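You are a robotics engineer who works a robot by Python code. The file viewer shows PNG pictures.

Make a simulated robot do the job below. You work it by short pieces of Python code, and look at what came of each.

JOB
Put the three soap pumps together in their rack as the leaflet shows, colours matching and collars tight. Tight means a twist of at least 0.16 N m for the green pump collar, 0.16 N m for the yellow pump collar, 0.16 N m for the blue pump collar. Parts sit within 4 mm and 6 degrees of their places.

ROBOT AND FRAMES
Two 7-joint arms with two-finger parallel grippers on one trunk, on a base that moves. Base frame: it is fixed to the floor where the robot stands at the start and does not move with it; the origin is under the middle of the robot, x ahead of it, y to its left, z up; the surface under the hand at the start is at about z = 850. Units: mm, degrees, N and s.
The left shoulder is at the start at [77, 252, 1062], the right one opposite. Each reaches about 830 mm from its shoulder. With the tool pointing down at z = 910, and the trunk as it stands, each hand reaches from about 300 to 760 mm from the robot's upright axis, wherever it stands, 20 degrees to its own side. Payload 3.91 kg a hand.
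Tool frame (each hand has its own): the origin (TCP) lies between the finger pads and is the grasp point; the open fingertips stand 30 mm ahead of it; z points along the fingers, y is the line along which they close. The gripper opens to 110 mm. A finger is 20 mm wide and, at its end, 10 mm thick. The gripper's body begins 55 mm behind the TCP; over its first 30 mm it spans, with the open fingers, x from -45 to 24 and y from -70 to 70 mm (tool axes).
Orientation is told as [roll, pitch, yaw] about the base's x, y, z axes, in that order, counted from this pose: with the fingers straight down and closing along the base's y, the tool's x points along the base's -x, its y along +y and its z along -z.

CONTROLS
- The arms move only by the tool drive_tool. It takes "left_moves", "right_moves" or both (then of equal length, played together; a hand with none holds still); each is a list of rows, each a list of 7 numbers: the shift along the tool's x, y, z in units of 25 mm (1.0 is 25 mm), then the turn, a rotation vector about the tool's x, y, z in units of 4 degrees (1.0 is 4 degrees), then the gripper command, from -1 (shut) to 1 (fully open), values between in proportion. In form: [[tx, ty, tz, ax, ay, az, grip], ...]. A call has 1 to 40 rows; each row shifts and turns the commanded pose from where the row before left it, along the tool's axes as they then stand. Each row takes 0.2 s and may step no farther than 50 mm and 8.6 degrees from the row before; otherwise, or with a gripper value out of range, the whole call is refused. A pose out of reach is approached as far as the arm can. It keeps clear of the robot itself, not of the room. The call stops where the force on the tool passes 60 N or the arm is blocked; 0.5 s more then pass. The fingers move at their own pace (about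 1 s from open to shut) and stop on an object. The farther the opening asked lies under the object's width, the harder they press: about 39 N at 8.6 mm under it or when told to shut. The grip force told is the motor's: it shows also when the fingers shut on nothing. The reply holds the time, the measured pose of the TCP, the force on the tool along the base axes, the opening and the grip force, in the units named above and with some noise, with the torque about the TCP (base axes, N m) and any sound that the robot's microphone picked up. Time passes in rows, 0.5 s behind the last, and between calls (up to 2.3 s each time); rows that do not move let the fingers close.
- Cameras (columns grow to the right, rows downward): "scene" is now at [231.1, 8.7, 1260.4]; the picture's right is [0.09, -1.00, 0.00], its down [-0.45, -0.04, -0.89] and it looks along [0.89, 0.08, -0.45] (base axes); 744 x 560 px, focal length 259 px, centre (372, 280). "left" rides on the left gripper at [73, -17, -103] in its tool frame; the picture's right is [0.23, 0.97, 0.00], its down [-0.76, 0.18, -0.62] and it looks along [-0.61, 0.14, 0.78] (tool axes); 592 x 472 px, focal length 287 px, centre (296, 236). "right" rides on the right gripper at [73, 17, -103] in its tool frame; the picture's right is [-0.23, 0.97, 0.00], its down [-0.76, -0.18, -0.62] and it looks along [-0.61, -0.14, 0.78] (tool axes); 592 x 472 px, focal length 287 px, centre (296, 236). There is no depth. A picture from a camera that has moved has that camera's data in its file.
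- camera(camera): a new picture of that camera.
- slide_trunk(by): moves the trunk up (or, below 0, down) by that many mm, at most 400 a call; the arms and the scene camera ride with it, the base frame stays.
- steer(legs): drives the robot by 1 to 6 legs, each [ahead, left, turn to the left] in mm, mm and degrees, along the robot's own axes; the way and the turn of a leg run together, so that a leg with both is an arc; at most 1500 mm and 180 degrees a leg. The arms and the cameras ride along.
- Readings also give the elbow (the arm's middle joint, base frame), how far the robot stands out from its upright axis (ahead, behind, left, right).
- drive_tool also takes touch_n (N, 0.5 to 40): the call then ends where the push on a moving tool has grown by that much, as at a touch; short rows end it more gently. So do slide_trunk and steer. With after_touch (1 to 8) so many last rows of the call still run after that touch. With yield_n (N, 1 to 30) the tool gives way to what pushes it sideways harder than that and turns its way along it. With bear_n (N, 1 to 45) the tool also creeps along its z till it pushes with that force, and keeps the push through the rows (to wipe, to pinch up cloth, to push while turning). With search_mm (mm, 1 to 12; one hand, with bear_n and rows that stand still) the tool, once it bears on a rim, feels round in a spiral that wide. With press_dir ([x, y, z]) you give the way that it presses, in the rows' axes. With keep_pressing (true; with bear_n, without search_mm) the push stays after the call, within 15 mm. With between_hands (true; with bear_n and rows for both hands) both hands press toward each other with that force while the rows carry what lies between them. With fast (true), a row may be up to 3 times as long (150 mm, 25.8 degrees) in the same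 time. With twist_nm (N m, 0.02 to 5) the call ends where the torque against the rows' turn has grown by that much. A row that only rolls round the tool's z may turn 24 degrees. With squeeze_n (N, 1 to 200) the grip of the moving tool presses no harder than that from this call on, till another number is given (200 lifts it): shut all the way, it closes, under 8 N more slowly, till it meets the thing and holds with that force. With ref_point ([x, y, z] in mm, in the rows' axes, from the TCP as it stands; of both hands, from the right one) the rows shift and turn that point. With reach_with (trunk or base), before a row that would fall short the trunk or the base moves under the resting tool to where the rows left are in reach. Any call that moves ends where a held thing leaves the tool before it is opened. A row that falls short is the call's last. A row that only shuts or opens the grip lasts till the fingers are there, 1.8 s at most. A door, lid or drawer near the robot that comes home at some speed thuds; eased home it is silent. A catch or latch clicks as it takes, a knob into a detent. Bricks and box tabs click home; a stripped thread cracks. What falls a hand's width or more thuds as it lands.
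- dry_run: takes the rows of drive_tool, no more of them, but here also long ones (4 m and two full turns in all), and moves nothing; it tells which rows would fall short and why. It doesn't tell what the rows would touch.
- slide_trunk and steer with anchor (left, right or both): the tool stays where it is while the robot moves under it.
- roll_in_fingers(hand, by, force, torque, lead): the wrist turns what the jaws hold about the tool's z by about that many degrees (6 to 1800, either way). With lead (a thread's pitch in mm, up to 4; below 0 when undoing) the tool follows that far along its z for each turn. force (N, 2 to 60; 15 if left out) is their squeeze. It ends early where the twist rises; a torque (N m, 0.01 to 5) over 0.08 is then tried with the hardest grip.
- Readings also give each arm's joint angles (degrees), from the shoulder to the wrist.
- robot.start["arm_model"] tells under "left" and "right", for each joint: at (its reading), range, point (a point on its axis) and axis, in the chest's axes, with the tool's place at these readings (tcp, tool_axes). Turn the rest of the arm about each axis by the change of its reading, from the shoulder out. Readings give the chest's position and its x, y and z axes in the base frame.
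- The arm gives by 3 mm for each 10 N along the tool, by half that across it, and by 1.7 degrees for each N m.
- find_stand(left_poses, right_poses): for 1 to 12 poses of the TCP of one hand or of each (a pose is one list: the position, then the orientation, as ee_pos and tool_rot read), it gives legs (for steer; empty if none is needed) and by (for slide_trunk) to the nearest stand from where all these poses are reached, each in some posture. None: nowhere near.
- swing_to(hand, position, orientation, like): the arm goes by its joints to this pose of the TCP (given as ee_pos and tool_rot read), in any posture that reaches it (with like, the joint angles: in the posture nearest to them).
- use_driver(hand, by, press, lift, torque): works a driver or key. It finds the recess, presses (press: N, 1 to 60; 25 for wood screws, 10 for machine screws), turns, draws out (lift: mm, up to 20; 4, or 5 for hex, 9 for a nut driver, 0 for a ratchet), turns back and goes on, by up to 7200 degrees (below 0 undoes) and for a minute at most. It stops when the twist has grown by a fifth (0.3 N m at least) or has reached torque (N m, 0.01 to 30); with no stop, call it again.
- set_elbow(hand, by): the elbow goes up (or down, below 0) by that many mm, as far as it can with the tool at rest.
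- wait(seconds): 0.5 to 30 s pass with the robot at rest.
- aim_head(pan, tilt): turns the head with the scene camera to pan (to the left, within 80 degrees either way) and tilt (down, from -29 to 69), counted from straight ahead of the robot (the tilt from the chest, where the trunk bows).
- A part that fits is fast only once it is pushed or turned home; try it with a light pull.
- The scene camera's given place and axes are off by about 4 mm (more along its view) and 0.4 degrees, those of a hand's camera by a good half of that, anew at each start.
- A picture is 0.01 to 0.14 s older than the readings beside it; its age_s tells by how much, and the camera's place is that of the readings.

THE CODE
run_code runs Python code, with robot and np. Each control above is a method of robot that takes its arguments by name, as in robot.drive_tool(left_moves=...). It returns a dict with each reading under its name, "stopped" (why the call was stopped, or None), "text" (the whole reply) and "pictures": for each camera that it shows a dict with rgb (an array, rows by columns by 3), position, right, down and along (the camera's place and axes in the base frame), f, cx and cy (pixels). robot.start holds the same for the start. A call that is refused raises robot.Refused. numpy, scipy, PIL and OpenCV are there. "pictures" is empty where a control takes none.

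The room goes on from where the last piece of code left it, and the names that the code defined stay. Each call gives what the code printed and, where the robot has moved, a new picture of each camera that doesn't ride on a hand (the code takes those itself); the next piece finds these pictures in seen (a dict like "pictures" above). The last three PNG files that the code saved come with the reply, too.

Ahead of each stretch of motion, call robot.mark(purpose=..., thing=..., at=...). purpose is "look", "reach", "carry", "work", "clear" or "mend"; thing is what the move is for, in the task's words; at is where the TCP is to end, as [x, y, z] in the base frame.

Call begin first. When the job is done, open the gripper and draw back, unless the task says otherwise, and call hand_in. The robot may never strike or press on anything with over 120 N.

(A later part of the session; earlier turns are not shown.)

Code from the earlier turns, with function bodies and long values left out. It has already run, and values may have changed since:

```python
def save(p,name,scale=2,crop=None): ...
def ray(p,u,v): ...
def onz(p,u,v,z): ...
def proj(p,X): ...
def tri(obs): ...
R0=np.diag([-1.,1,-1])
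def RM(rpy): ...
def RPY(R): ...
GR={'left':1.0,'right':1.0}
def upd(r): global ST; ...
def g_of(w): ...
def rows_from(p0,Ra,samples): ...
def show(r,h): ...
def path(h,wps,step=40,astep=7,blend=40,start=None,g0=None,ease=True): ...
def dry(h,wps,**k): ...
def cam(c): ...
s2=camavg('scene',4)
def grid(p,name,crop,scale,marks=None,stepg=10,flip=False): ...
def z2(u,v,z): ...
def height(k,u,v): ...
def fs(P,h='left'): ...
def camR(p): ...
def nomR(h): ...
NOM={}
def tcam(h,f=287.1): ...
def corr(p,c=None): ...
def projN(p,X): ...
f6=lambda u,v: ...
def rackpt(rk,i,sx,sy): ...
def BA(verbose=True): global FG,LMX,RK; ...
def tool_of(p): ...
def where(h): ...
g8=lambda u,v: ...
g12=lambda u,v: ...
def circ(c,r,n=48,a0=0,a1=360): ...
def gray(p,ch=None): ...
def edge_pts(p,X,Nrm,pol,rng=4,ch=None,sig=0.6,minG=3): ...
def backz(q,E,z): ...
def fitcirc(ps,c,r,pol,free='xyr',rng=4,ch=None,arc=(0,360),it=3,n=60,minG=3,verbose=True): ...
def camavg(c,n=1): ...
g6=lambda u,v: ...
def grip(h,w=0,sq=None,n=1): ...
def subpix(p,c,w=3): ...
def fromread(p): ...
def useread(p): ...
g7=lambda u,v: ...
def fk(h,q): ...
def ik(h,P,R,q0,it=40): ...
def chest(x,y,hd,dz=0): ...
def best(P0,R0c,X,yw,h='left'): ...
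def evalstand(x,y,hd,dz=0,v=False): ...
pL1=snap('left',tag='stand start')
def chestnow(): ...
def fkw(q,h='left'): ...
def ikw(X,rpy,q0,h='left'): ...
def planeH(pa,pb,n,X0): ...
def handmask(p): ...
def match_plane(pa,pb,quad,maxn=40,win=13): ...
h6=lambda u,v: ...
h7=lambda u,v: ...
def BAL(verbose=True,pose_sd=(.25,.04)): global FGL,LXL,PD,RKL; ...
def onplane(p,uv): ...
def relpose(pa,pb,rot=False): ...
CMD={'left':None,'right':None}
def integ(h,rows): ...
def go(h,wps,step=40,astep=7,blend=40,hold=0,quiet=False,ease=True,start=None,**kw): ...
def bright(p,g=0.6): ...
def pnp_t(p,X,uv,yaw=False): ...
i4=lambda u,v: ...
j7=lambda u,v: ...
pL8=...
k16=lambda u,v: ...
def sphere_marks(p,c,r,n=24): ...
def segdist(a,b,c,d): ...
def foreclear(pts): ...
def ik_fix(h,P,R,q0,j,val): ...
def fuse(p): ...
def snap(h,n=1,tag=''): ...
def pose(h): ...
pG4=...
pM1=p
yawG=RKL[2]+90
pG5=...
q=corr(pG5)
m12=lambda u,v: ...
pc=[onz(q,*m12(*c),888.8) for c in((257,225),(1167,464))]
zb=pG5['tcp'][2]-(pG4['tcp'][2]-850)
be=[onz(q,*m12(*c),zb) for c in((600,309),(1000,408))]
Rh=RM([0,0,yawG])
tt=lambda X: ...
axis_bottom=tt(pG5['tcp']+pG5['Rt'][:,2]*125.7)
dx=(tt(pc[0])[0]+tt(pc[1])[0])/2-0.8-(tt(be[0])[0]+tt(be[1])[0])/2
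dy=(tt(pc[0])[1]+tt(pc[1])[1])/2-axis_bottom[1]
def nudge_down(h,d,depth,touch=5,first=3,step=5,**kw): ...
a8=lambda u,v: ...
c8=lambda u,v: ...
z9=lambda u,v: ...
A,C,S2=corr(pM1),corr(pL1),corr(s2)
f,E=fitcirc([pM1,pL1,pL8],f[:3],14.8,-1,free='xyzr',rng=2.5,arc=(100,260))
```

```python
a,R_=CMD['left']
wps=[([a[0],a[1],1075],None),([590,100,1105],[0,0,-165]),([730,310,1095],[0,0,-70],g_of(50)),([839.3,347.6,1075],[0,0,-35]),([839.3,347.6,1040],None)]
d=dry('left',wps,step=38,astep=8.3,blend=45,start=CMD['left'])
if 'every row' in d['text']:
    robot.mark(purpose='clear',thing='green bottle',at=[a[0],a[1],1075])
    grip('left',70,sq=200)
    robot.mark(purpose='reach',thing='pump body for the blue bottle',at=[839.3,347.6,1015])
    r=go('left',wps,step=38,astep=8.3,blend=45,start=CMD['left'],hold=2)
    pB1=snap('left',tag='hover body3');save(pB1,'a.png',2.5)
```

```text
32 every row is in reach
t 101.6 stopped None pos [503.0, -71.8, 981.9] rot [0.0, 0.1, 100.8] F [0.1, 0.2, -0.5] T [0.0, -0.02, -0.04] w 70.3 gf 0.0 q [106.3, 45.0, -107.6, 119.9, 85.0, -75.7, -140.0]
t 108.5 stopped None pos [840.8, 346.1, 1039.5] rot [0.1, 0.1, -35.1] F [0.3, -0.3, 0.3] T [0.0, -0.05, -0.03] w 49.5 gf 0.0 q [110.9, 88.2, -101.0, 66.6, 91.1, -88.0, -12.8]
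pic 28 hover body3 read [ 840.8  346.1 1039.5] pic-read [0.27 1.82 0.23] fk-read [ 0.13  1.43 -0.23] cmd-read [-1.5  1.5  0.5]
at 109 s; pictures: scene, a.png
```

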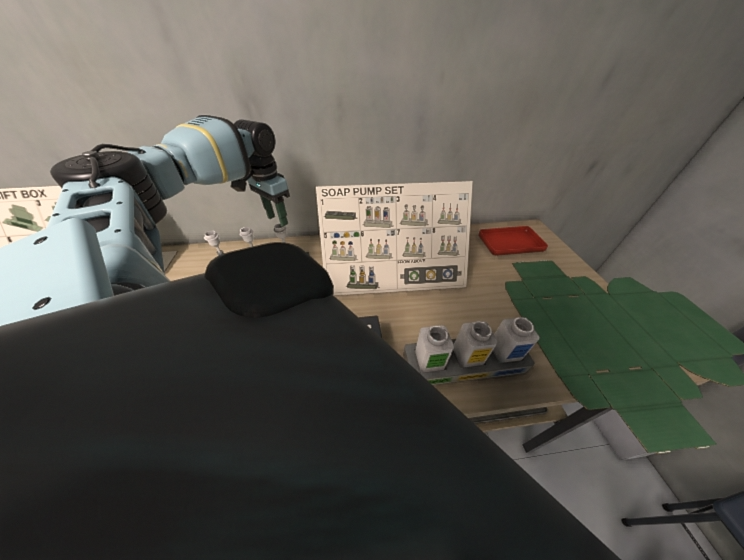

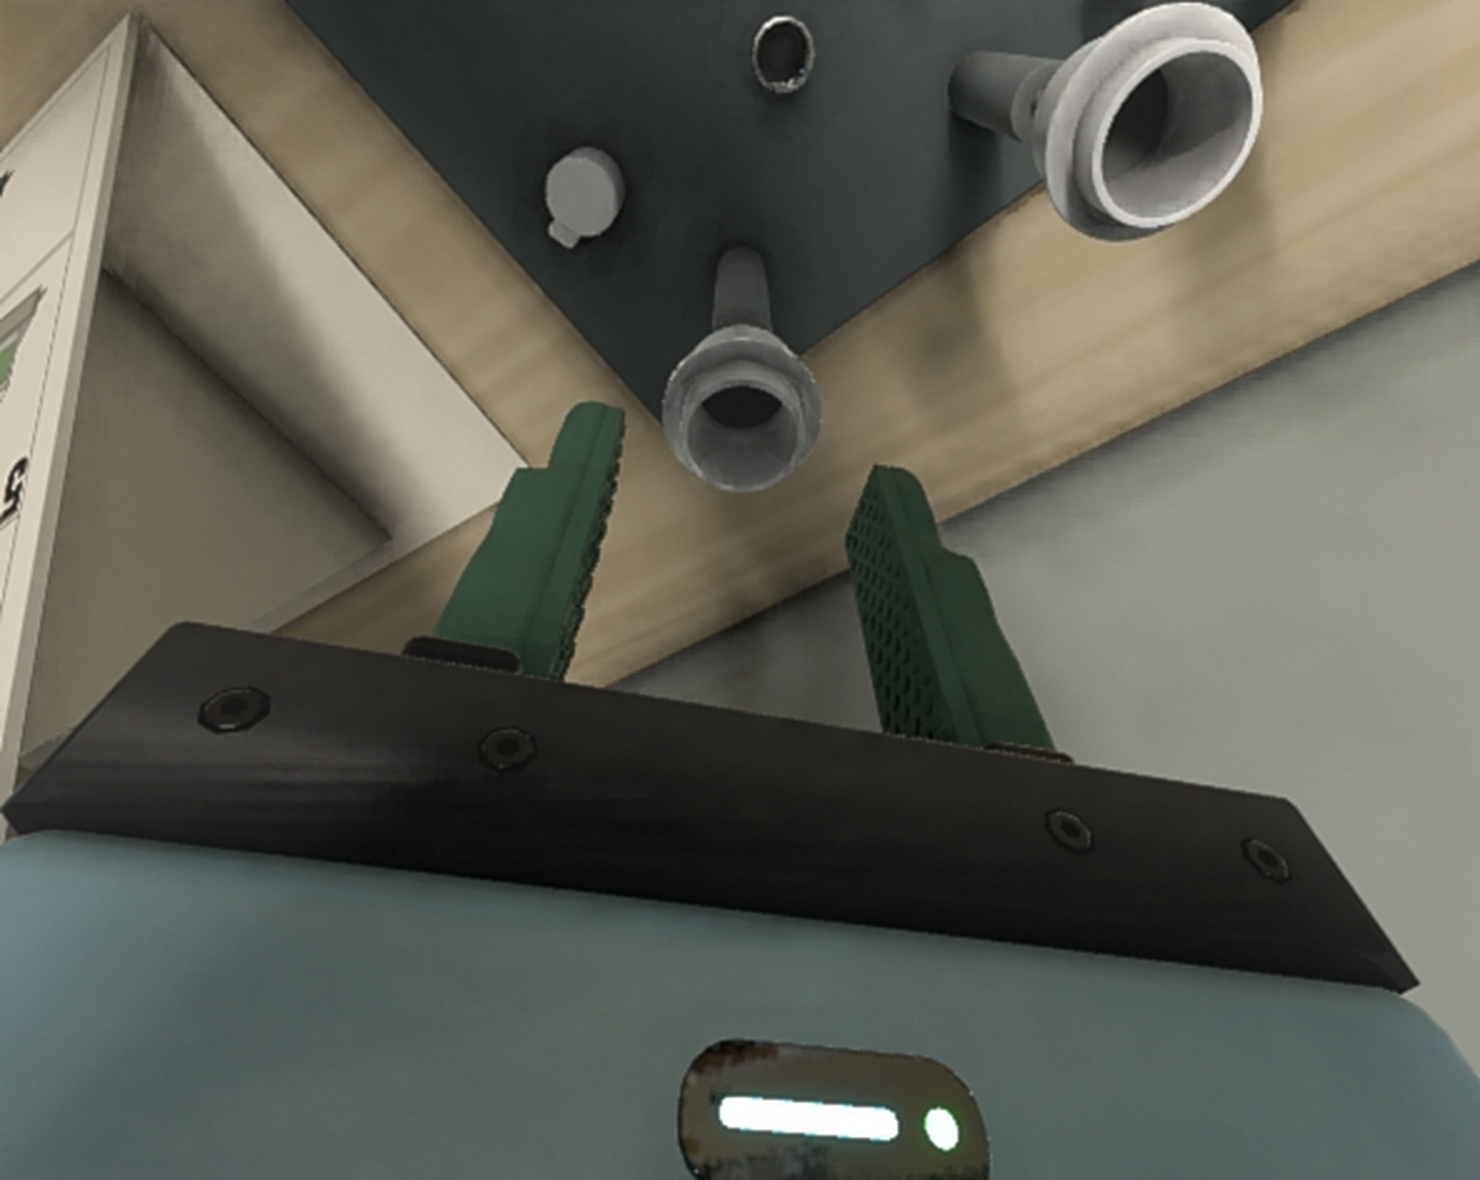

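```python
f,E=fitcirc([pM1,pL1,pL8,pB1],[839.3,347.6,993.5],13,+1,free='xyzr',rng=2)
f2,E2=fitcirc([pM1,pB1],[814.2,438.6,993.5],13,+1,free='xyzr',rng=2.5)
f3,E3=fitcirc(pB1,f[:3],f[3],+1,rng=2.5)
q=corr(pB1)
def cyl(c,prof): return [projN(q,circ([c[0],c[1],z],r_,36)) for r_,z in prof]
grid(bright(pB1,.8),'a.png',(250,90,345,205),12,marks=cyl(f3,[(14.8,f[2]),(18.5,983)]))
grid(pB1,'b.png',(370,0,515,105),11,marks=cyl(f2,[(14.8,f2[2]),(18.5,983)]))
```

```text
circle [839.24 347.48 994.17  11.87] n [60, 60, 23, 59] mad 0.265
circle [813.89 436.67 997.67  11.92] n [60, 60] mad 0.113
circle [839.64 347.54 994.17  12.19] n [60] mad 0.065
at 109 s; pictures: a.png, b.png
```

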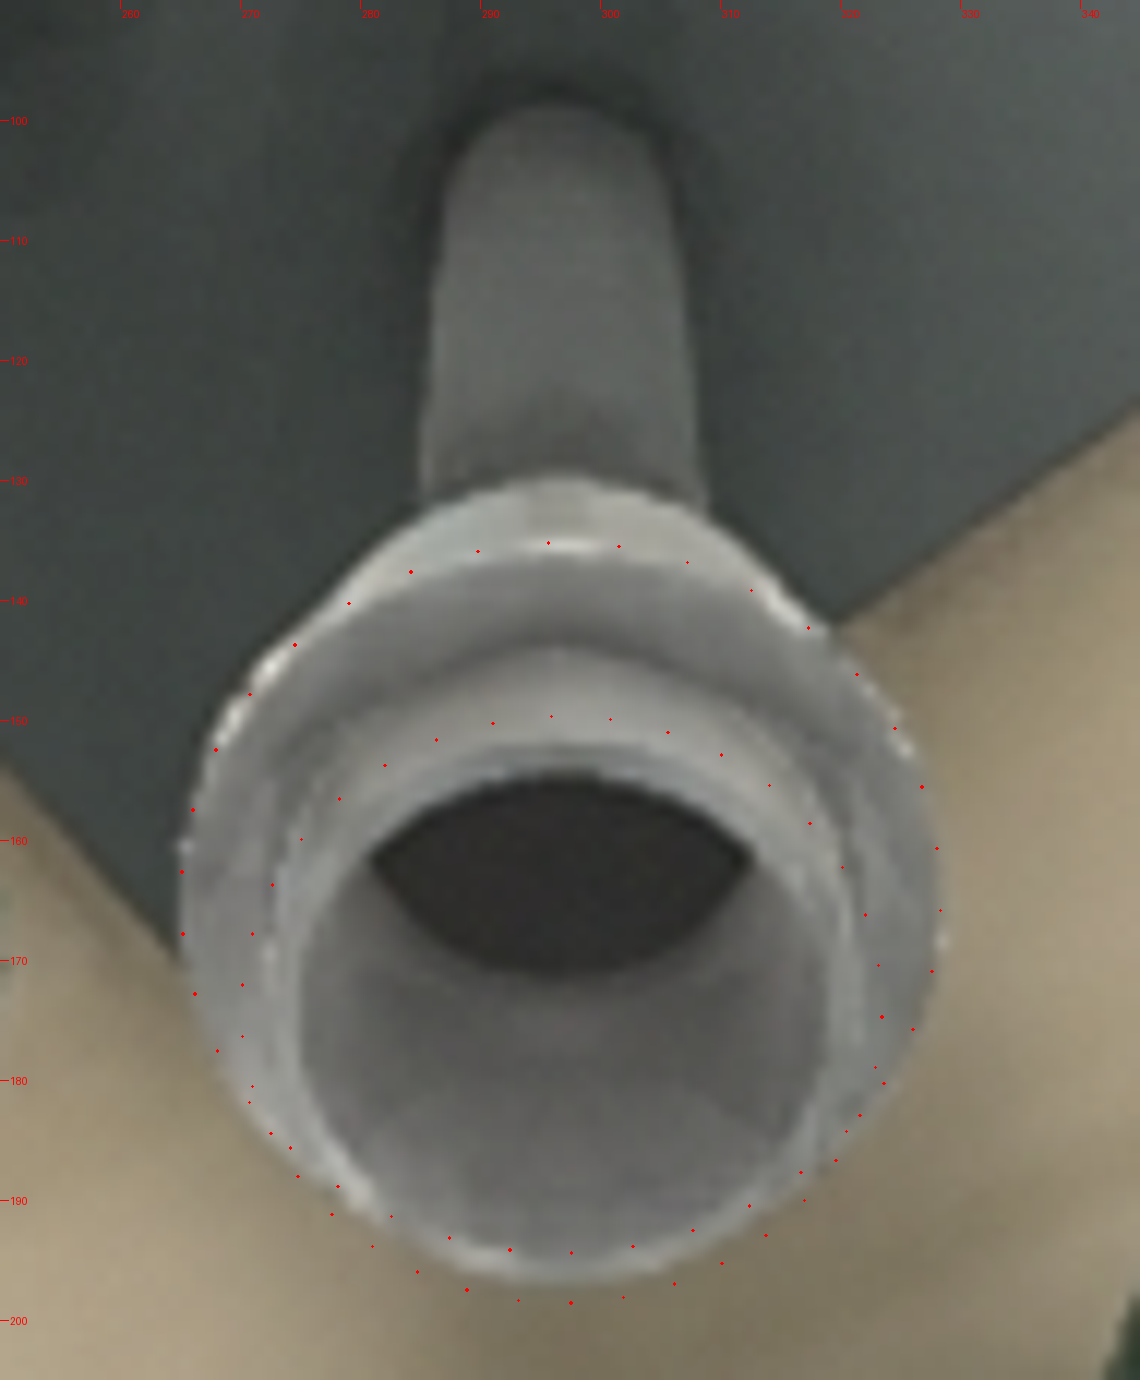

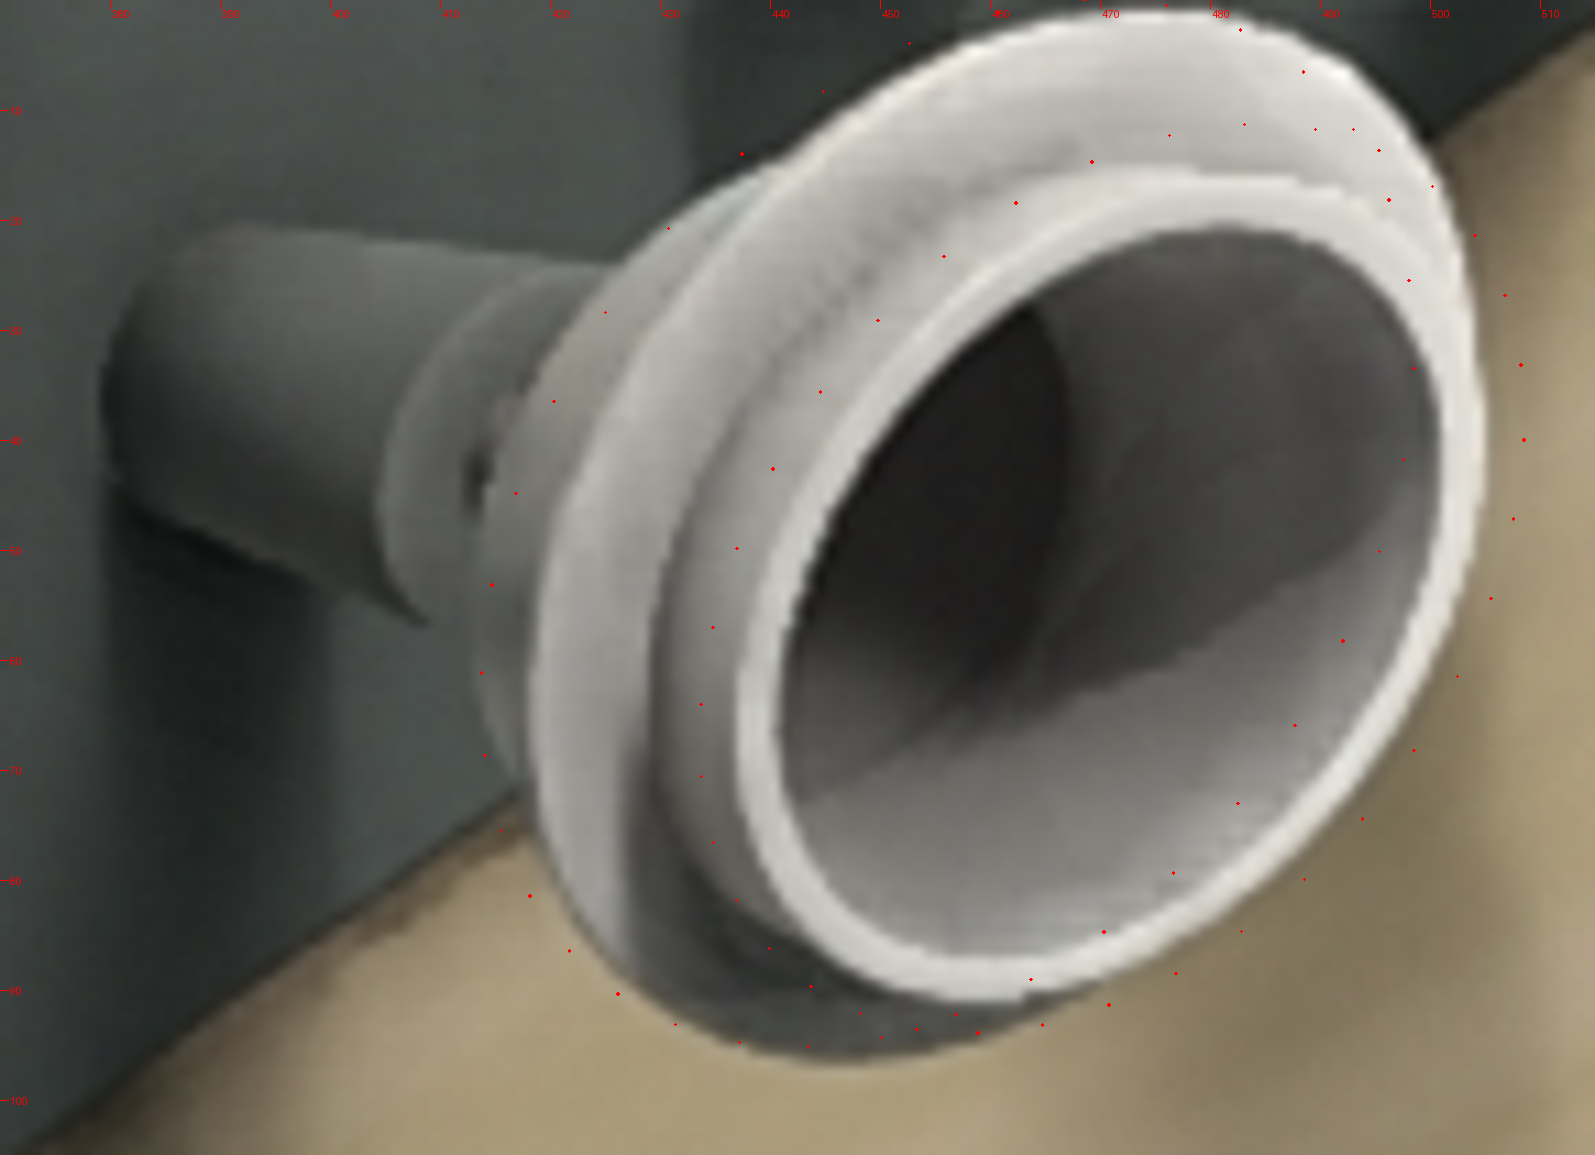

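```python
fb,E=fitcirc(pB1,f3[:3],12.0,+1,free='xyz',rng=2)
ff,E=fitcirc(pB1,[fb[0],fb[1],985],18.3,0,free='zr',rng=2,arc=(60,110))
ff,E=fitcirc(pB1,[fb[0],fb[1],985],18.3,-1,free='xyr',rng=2,arc=(-100,100))
fb,E=fitcirc(pB1,[f3[0],f3[1],995.5],12.0,+1,free='xyr',rng=2)
def tool_off(p,X): return np.array(X[:3])-p['tcp']
off=tool_off(pB1,fb);print(off)
def descend(h,off,zrel,w=None,touch=3,first=8,step=5,**kw):
    """move by off[:2] sideways during the first mm, end zrel below the present height"""
    a,R=CMD[h];d=np.array([off[0],off[1],0]);g0=GR[h];g1=g0 if w is None else g_of(w)
    smp=[(a+d*.5-[0,0,first*.2],R,(g0+g1)/2),(a+d*.9-[0,0,first*.55],R,g1),(a+d-[0,0,first],R,g1)]
    n=int(np.ceil((zrel-first)/step))
    smp+=[(a+d-[0,0,first+(zrel-first)*(i+1)/n],R,g1) for i in range(n)]
    rows=rows_from(a,R,smp)
    r=upd(robot.drive_tool(**{h+'_moves':rows},touch_n=touch,**kw));integ(h,rows);GR[h]=g1
    if r['stopped']: CMD[h]=(np.array([CMD[h][0][0],CMD[h][0][1],pose(h)[0][2]]),CMD[h][1])
    show(r,h);return r
r=descend('left',off,pB1['tcp'][2]-1015,w=34,touch=2.5,step=3)
pB2=snap('left',tag='at body3');grid(bright(pB2,.8),'a.png',(230,100,380,240),9)
```

```text
circle [838.53 347.99 996.57  12.  ] n [60] mad 0.065
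circle [838.53 347.99 985.22  18.39] n [60] mad 0.064
circle [838.42 348.05 985.    18.42] n [39] mad 0.108
circle [839.02 347.78 995.5   12.08] n [60] mad 0.063
[ -1.91   0.6  -44.  ]
t 110.6 stopped None pos [836.6, 347.8, 1016.3] rot [0.1, 0.1, -35.1] F [-0.3, -0.2, -0.1] T [-0.01, 0.04, -0.02] w 33.7 gf 0.0 q [108.0, 88.6, -102.4, 67.5, 92.7, -83.9, -12.5]
pic 29 at body3 read [ 836.6  347.8 1016.3] pic-read [ 1.09 -0.21 -1.71] fk-read [ 0.87 -0.23 -0.93] cmd-read [ 0.79  0.4  -0.8 ]
at 111 s; pictures: scene, a.png
```

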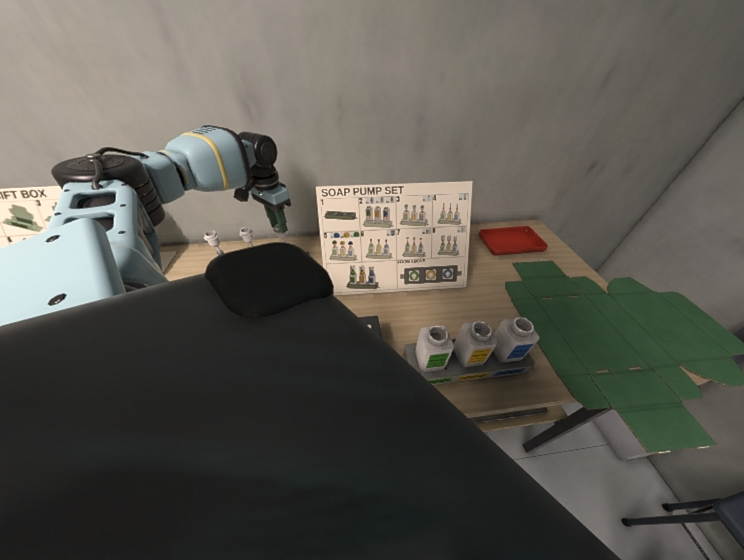

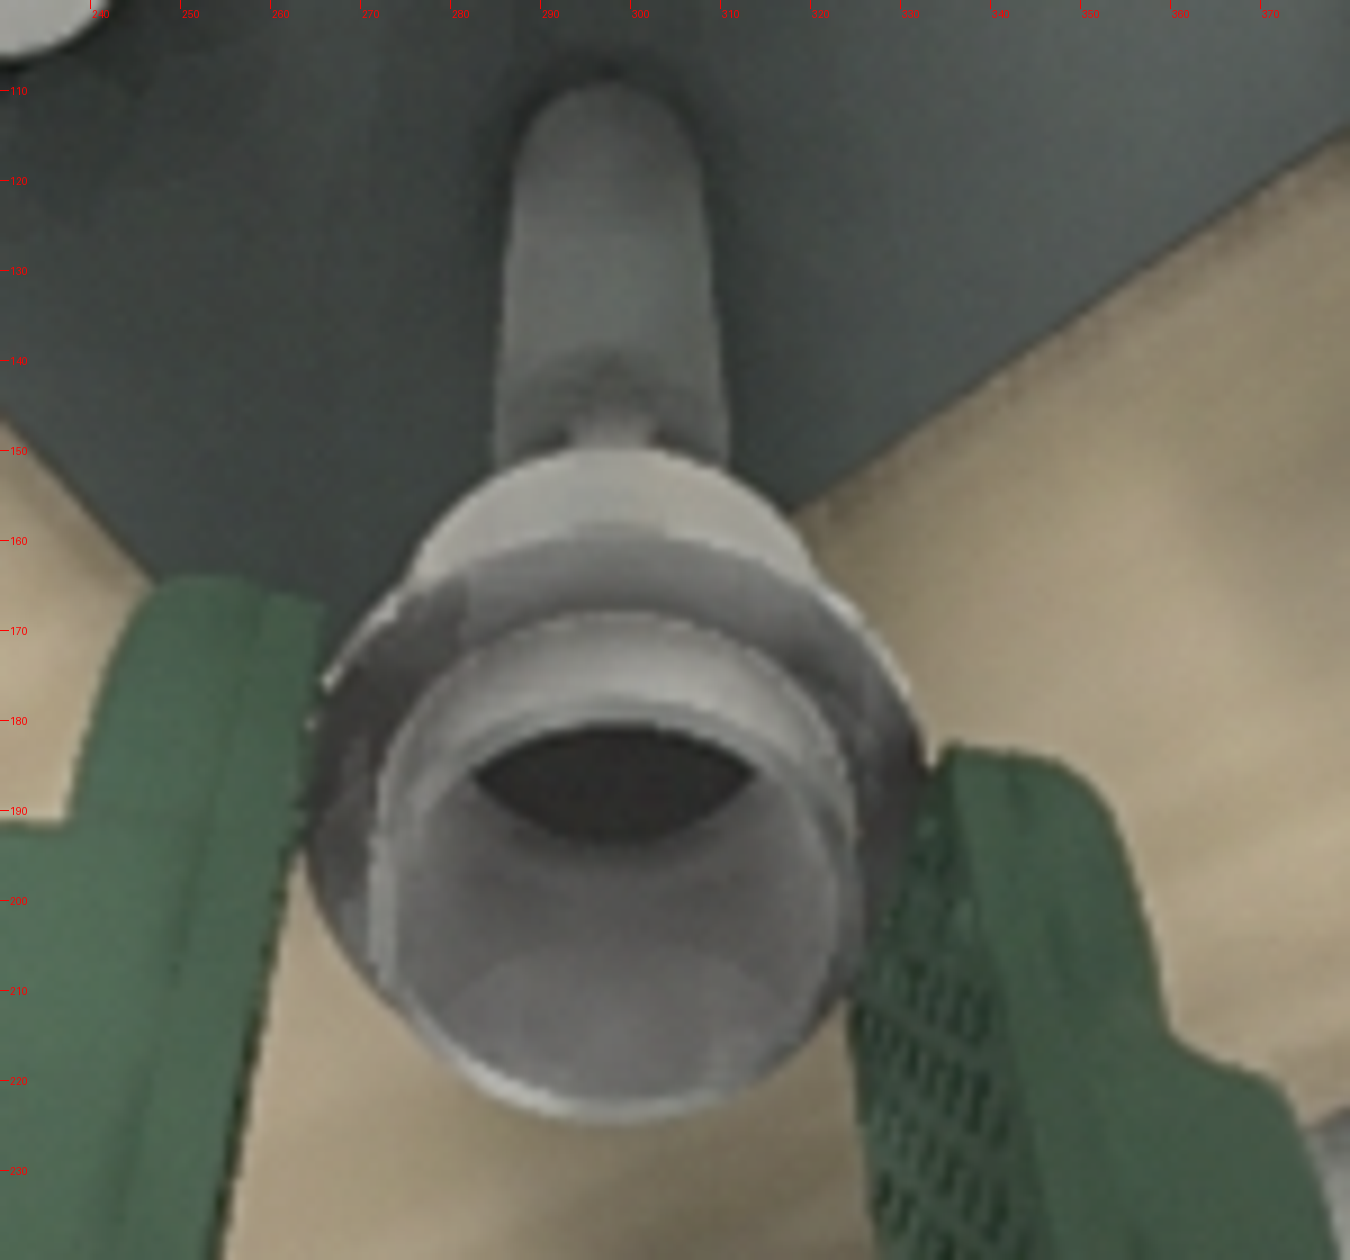

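```python
def toolpic(p):
    """the picture as seen in the tool's own frame, flipped so that z is up: X=(-x_t, y_t, -z_t)"""
    c,Rc=NOM[p['h']];q=dict(p);q['position']=R0@c;q['right'],q['down'],q['along']=(R0@Rc).T;return q
f,E=fitcirc(toolpic(pB2),[0,0,-20],12,+1,free='xyz',rng=3)
r=grip('left',0,sq=14)
pB3=snap('left',tag='body3 held');f,E=fitcirc(toolpic(pB3),f[:3],12,+1,free='xyz',rng=3)
robot.mark(purpose='carry',thing='pump body for the blue bottle',at=[534,-251.5,1020])
a,R_=CMD['left']
r=go('left',[(a+[0,0,90],None)],step=12,start=CMD['left'],hold=0)
pB4=snap('left',tag='body3 lifted');f,E=fitcirc(toolpic(pB4),f[:3],12,+1,free='xyz',rng=3)
tq=corr(toolpic(pB4))
grid(bright(pB4,.8),'a.png',(240,40,370,240),7,marks=[projN(tq,[[f[0],f[1],z] for z in np.arange(-60,-165,-10)])])
```

```text
circle [  0.46   0.55 -20.12  12.  ] n [44] mad 0.061
t 111.8 stopped None pos [836.6, 347.7, 1016.3] rot [0.1, 0.1, -35.1] F [0.0, -0.6, 1.0] T [0.0, 0.05, -0.02] w 27.3 gf 11.7 q [108.0, 88.6, -102.4, 67.4, 92.7, -83.9, -12.5]
pic 30 body3 held read [ 836.6  347.7 1016.3] pic-read [ 1.1  -0.12 -1.7 ] fk-read [ 0.98  0.41 -0.8 ] cmd-read [ 0.79  0.5  -0.8 ]
circle [ -2.44  -0.19 -15.19  12.  ] n [46] mad 0.218
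t 113.9 stopped None pos [838.4, 345.5, 1106.1] rot [0.1, 0.1, -35.1] F [0.6, -0.3, 0.2] T [-0.03, -0.01, 0.01] w 27.3 gf 11.5 q [114.5, 87.9, -92.2, 66.8, 86.4, -99.3, -12.6]
pic 31 body3 lifted read [ 838.4  345.5 1106.1] pic-read [ 0.73  0.13 -1.4 ] fk-read [-0.17  0.67 -0.62] cmd-read [-1.01  2.7  -0.6 ]
circle [  0.49  -0.67 -19.68  12.  ] n [40] mad 0.068
at 114 s; pictures: scene, a.png
```

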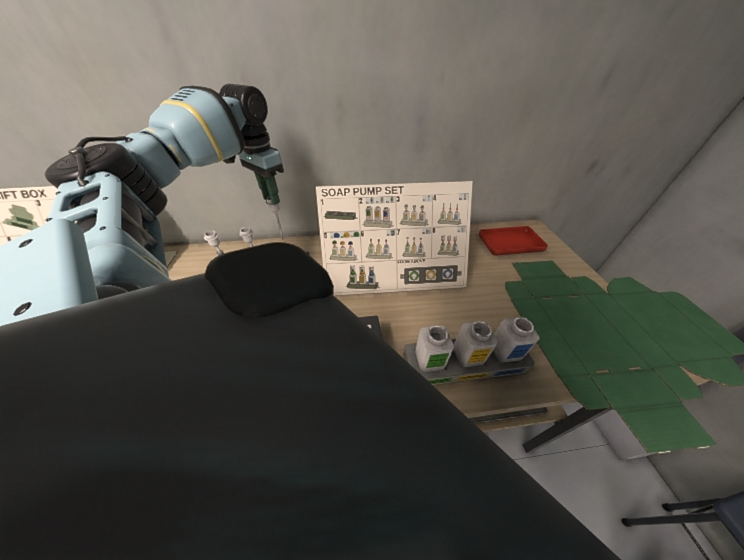

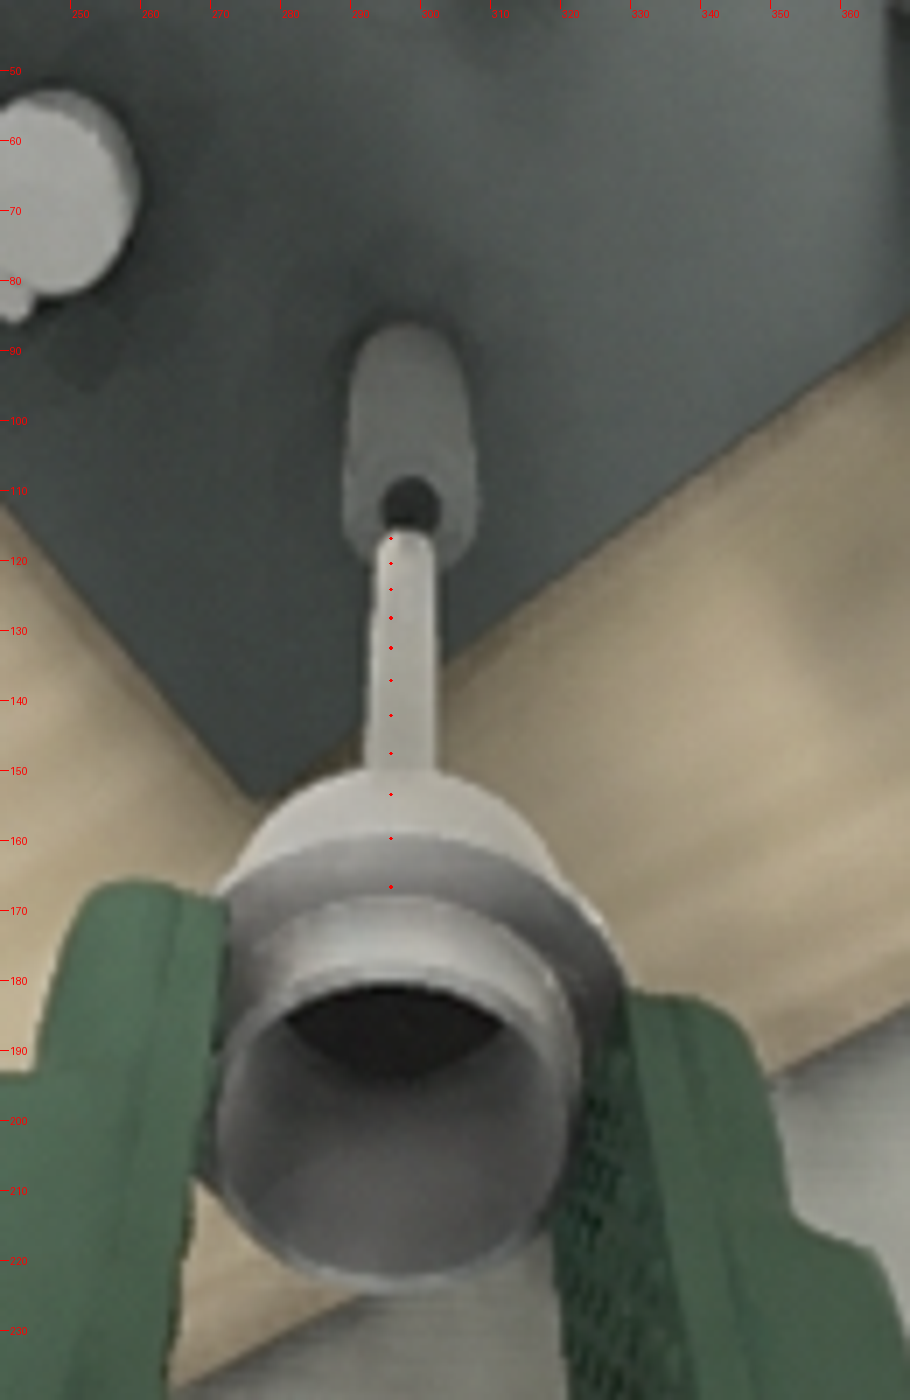

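```python
NECK={'B':np.array([534.0,-251.5,987.5]),'Y':np.array([517.2,-165.3,987.5]),'G':np.array([501.3,-77.5,987.5])}
a,R_=CMD['left'];N=NECK['B']
wps=[([a[0]-15,a[1],1175],None),([680,270,1180],None),([N[0],N[1],1180],[0,0,-35]),([N[0],N[1],1150],None)]
d=dry('left',wps+[([N[0],N[1],1020],None)],step=38,blend=50,start=CMD['left'])
if 'every row' in d['text']:
    r=go('left',wps,step=38,blend=50,start=CMD['left'],hold=1)
    pB5=snap('left',tag='tube over blue neck');f,E=fitcirc(pB5,N,15.6,+1,rng=4,arc=(-130,130));grid(bright(pB5,.8),'a.png',(160,20,460,240),5,marks=E)
```

```text
27 every row is in reach
t 119.1 stopped None pos [531.0, -252.4, 1148.3] rot [0.2, 0.1, -35.1] F [0.2, 0.6, 0.3] T [-0.01, 0.02, 0.01] w 27.3 gf 11.6 q [114.1, 17.2, -91.3, 74.6, 100.4, -95.2, 66.6]
pic 32 tube over blue neck read [ 531.  -252.4 1148.3] pic-read [0.7  0.32 0.85] fk-read [1.08 0.25 2.3 ] cmd-read [3.  0.9 1.7]
circle [ 533.25 -251.84  987.5    15.77] n [55] mad 0.142
at 119 s; pictures: scene, a.png
```

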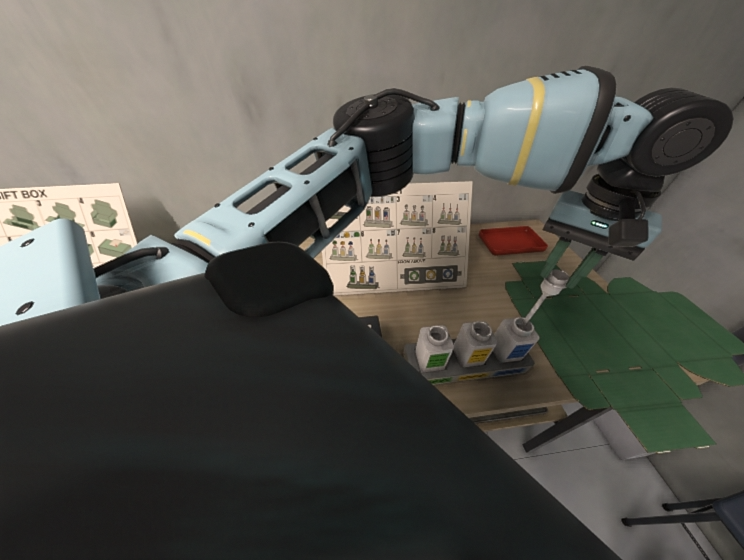

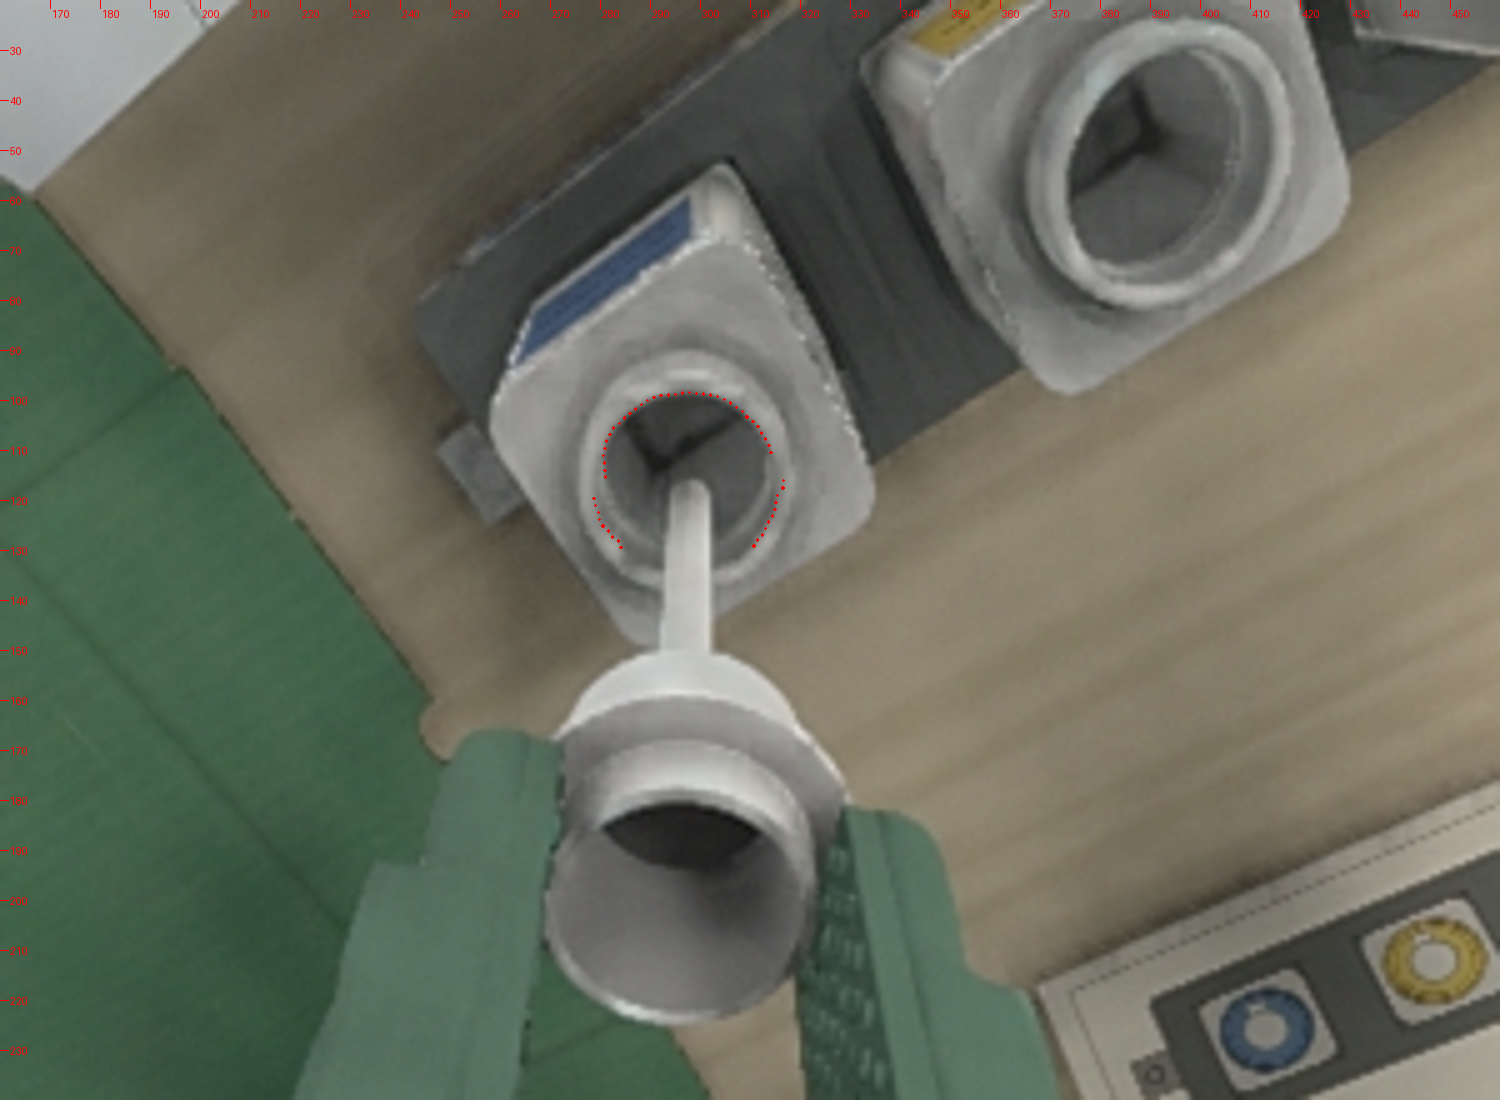

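```python
off=tool_off(pB5,f)-pB5['Rt']@R0@[0.3,0,0];print(off)
a,R_=CMD['left']
r=go('left',[(a+[off[0],off[1],-25],None),(a+[off[0],off[1],1054-pB5['tcp'][2]],None)],step=16,blend=10,start=CMD['left'],hold=2)
pB6=snap('left',tag='cup over blue neck');f,E=fitcirc(pB6,N,15.6,+1,rng=4,arc=(-75,75));fo,Eo=fitcirc(pB6,N,18.6,-1,rng=3,arc=(-100,100));grid(bright(pB6,.8),'a.png',(220,90,390,240),9,marks=E+Eo)
print(tool_off(pB6,f),tool_off(pB6,fo))
```

```text
[   1.41    0.54 -161.85]
t 121.1 stopped None pos [535.9, -252.2, 1054.1] rot [0.1, 0.1, -35.1] F [-0.8, 0.4, 0.4] T [-0.01, -0.05, -0.04] w 27.3 gf 11.2 q [106.4, 18.3, -95.5, 77.4, 94.7, -86.8, 67.6]
pic 33 cup over blue neck read [ 535.9 -252.2 1054.1] pic-read [-1.36 -0.01 -0.88] fk-read [-1.23 -0.94 -0.37] cmd-read [-0.49  1.24  0.55]
circle [ 532.32 -252.28  987.5    15.05] n [56] mad 0.149
circle [ 532.98 -252.54  987.5    18.97] n [48] mad 0.113
[ -2.71   0.23 -66.18] [ -2.06  -0.02 -66.18]
at 121 s; pictures: scene, a.png
```

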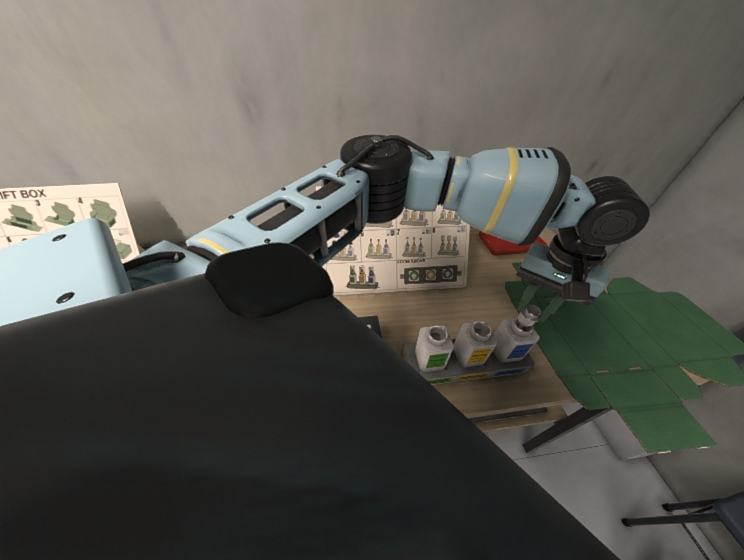

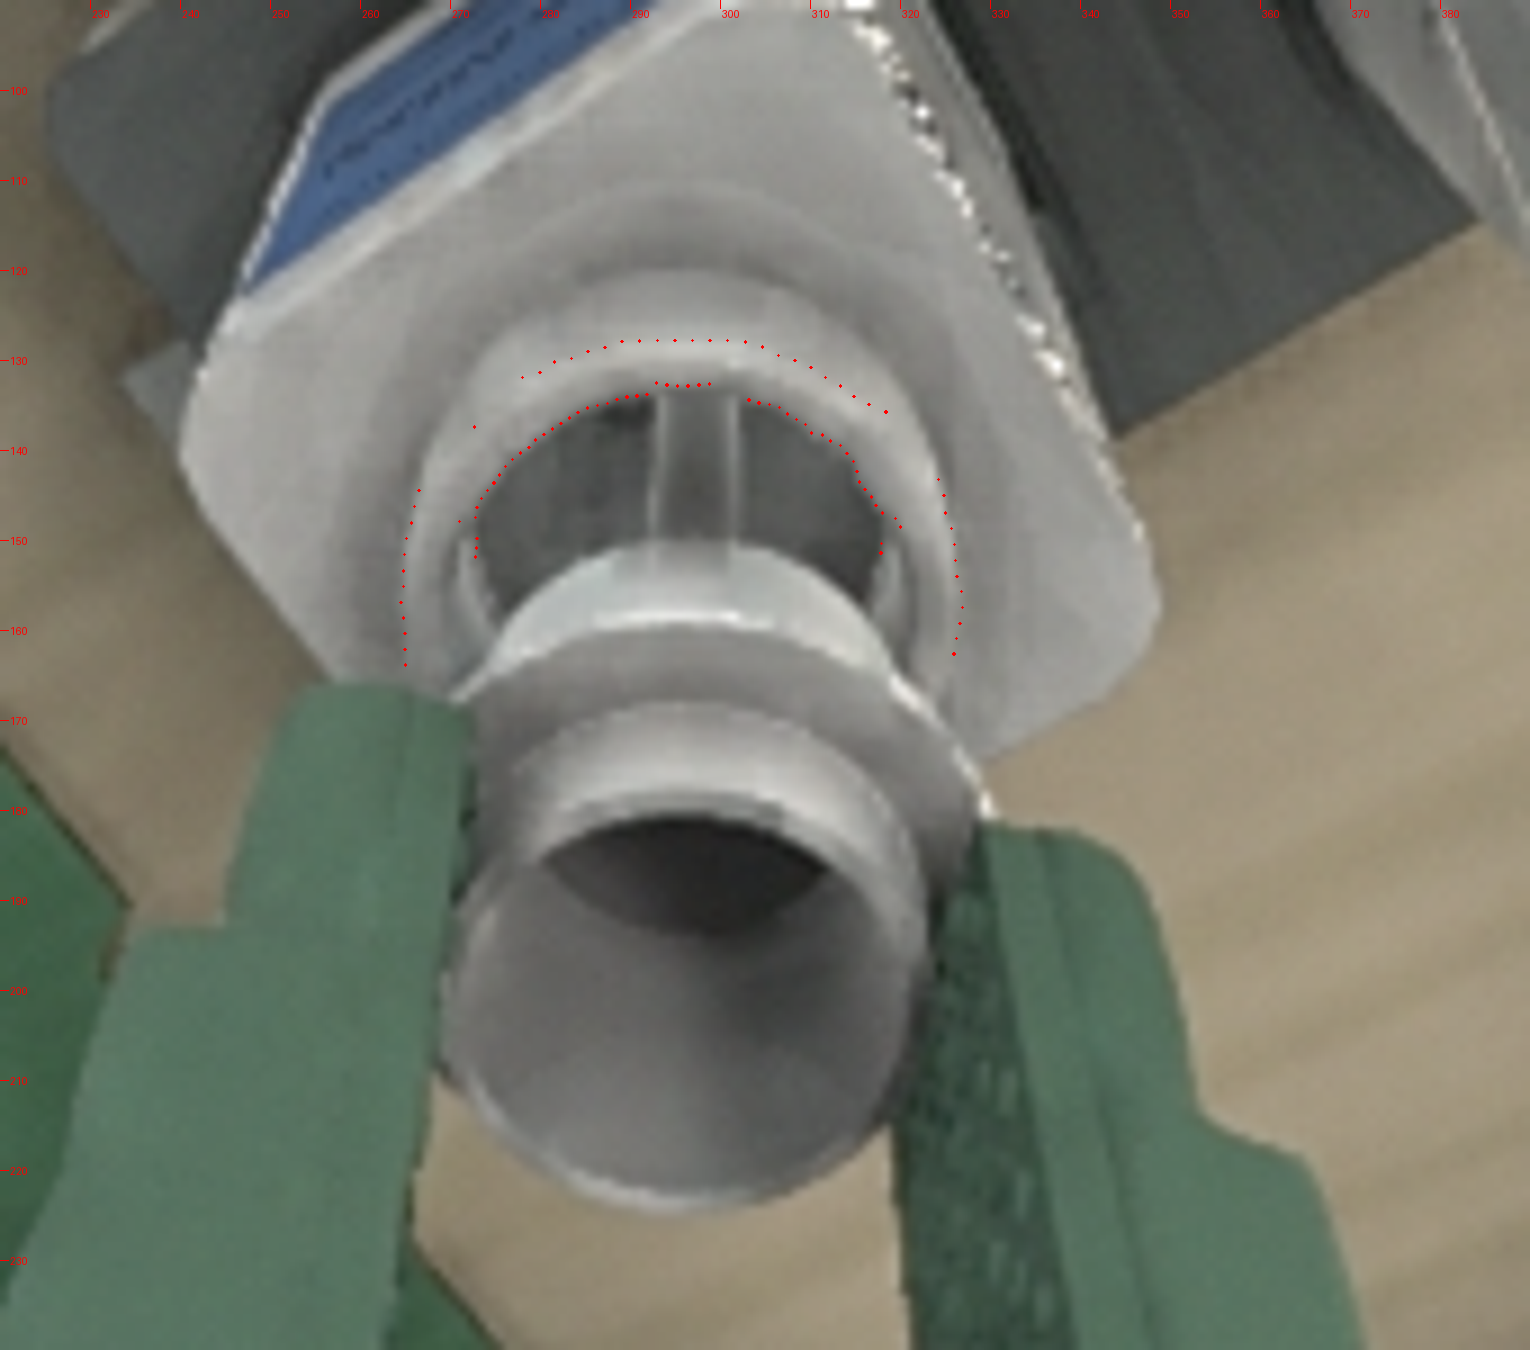

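```python
f,E=fitcirc(pB6,[533,-252.4,987.5],15.6,+1,free='xy',rng=2,arc=(-55,55))
part=np.array([0.4,-0.4,0])
off=tool_off(pB6,(f[:3]+fo[:3])/2)-pB6['Rt']@R0@part;print(off)
r=descend('left',off,40,touch=3,first=7,step=4)
pB7=snap('left',tag='body in blue');grid(bright(pB7,.8),'a.png',(200,90,410,260),7)
```

```text
circle [ 532.96 -252.43  987.5    15.6 ] n [56] mad 0.078
[ -2.16   0.59 -66.18]
t 123.9 stopped stopped in row 11 (left hand): the force on the tool changed by as much as was asked; the commanded pose now lies on the row's line, as far along as the tool got pos [533.0, -251.2, 1023.7] rot [0.1, 0.1, -35.1] F [0.0, -0.1, -1.2] T [0.01, 0.02, 0.0] w 27.0 gf 11.5 q [103.5, 18.4, -96.2, 77.8, 92.3, -84.5, 68.1]
pic 34 body in blue read [ 533.  -251.2 1023.7] pic-read [ 0.81 -0.89 -0.25] fk-read [ 0.2  -0.93  0.02] cmd-read [ 0.24  0.83 -0.08]
at 124 s; pictures: scene, a.png
```

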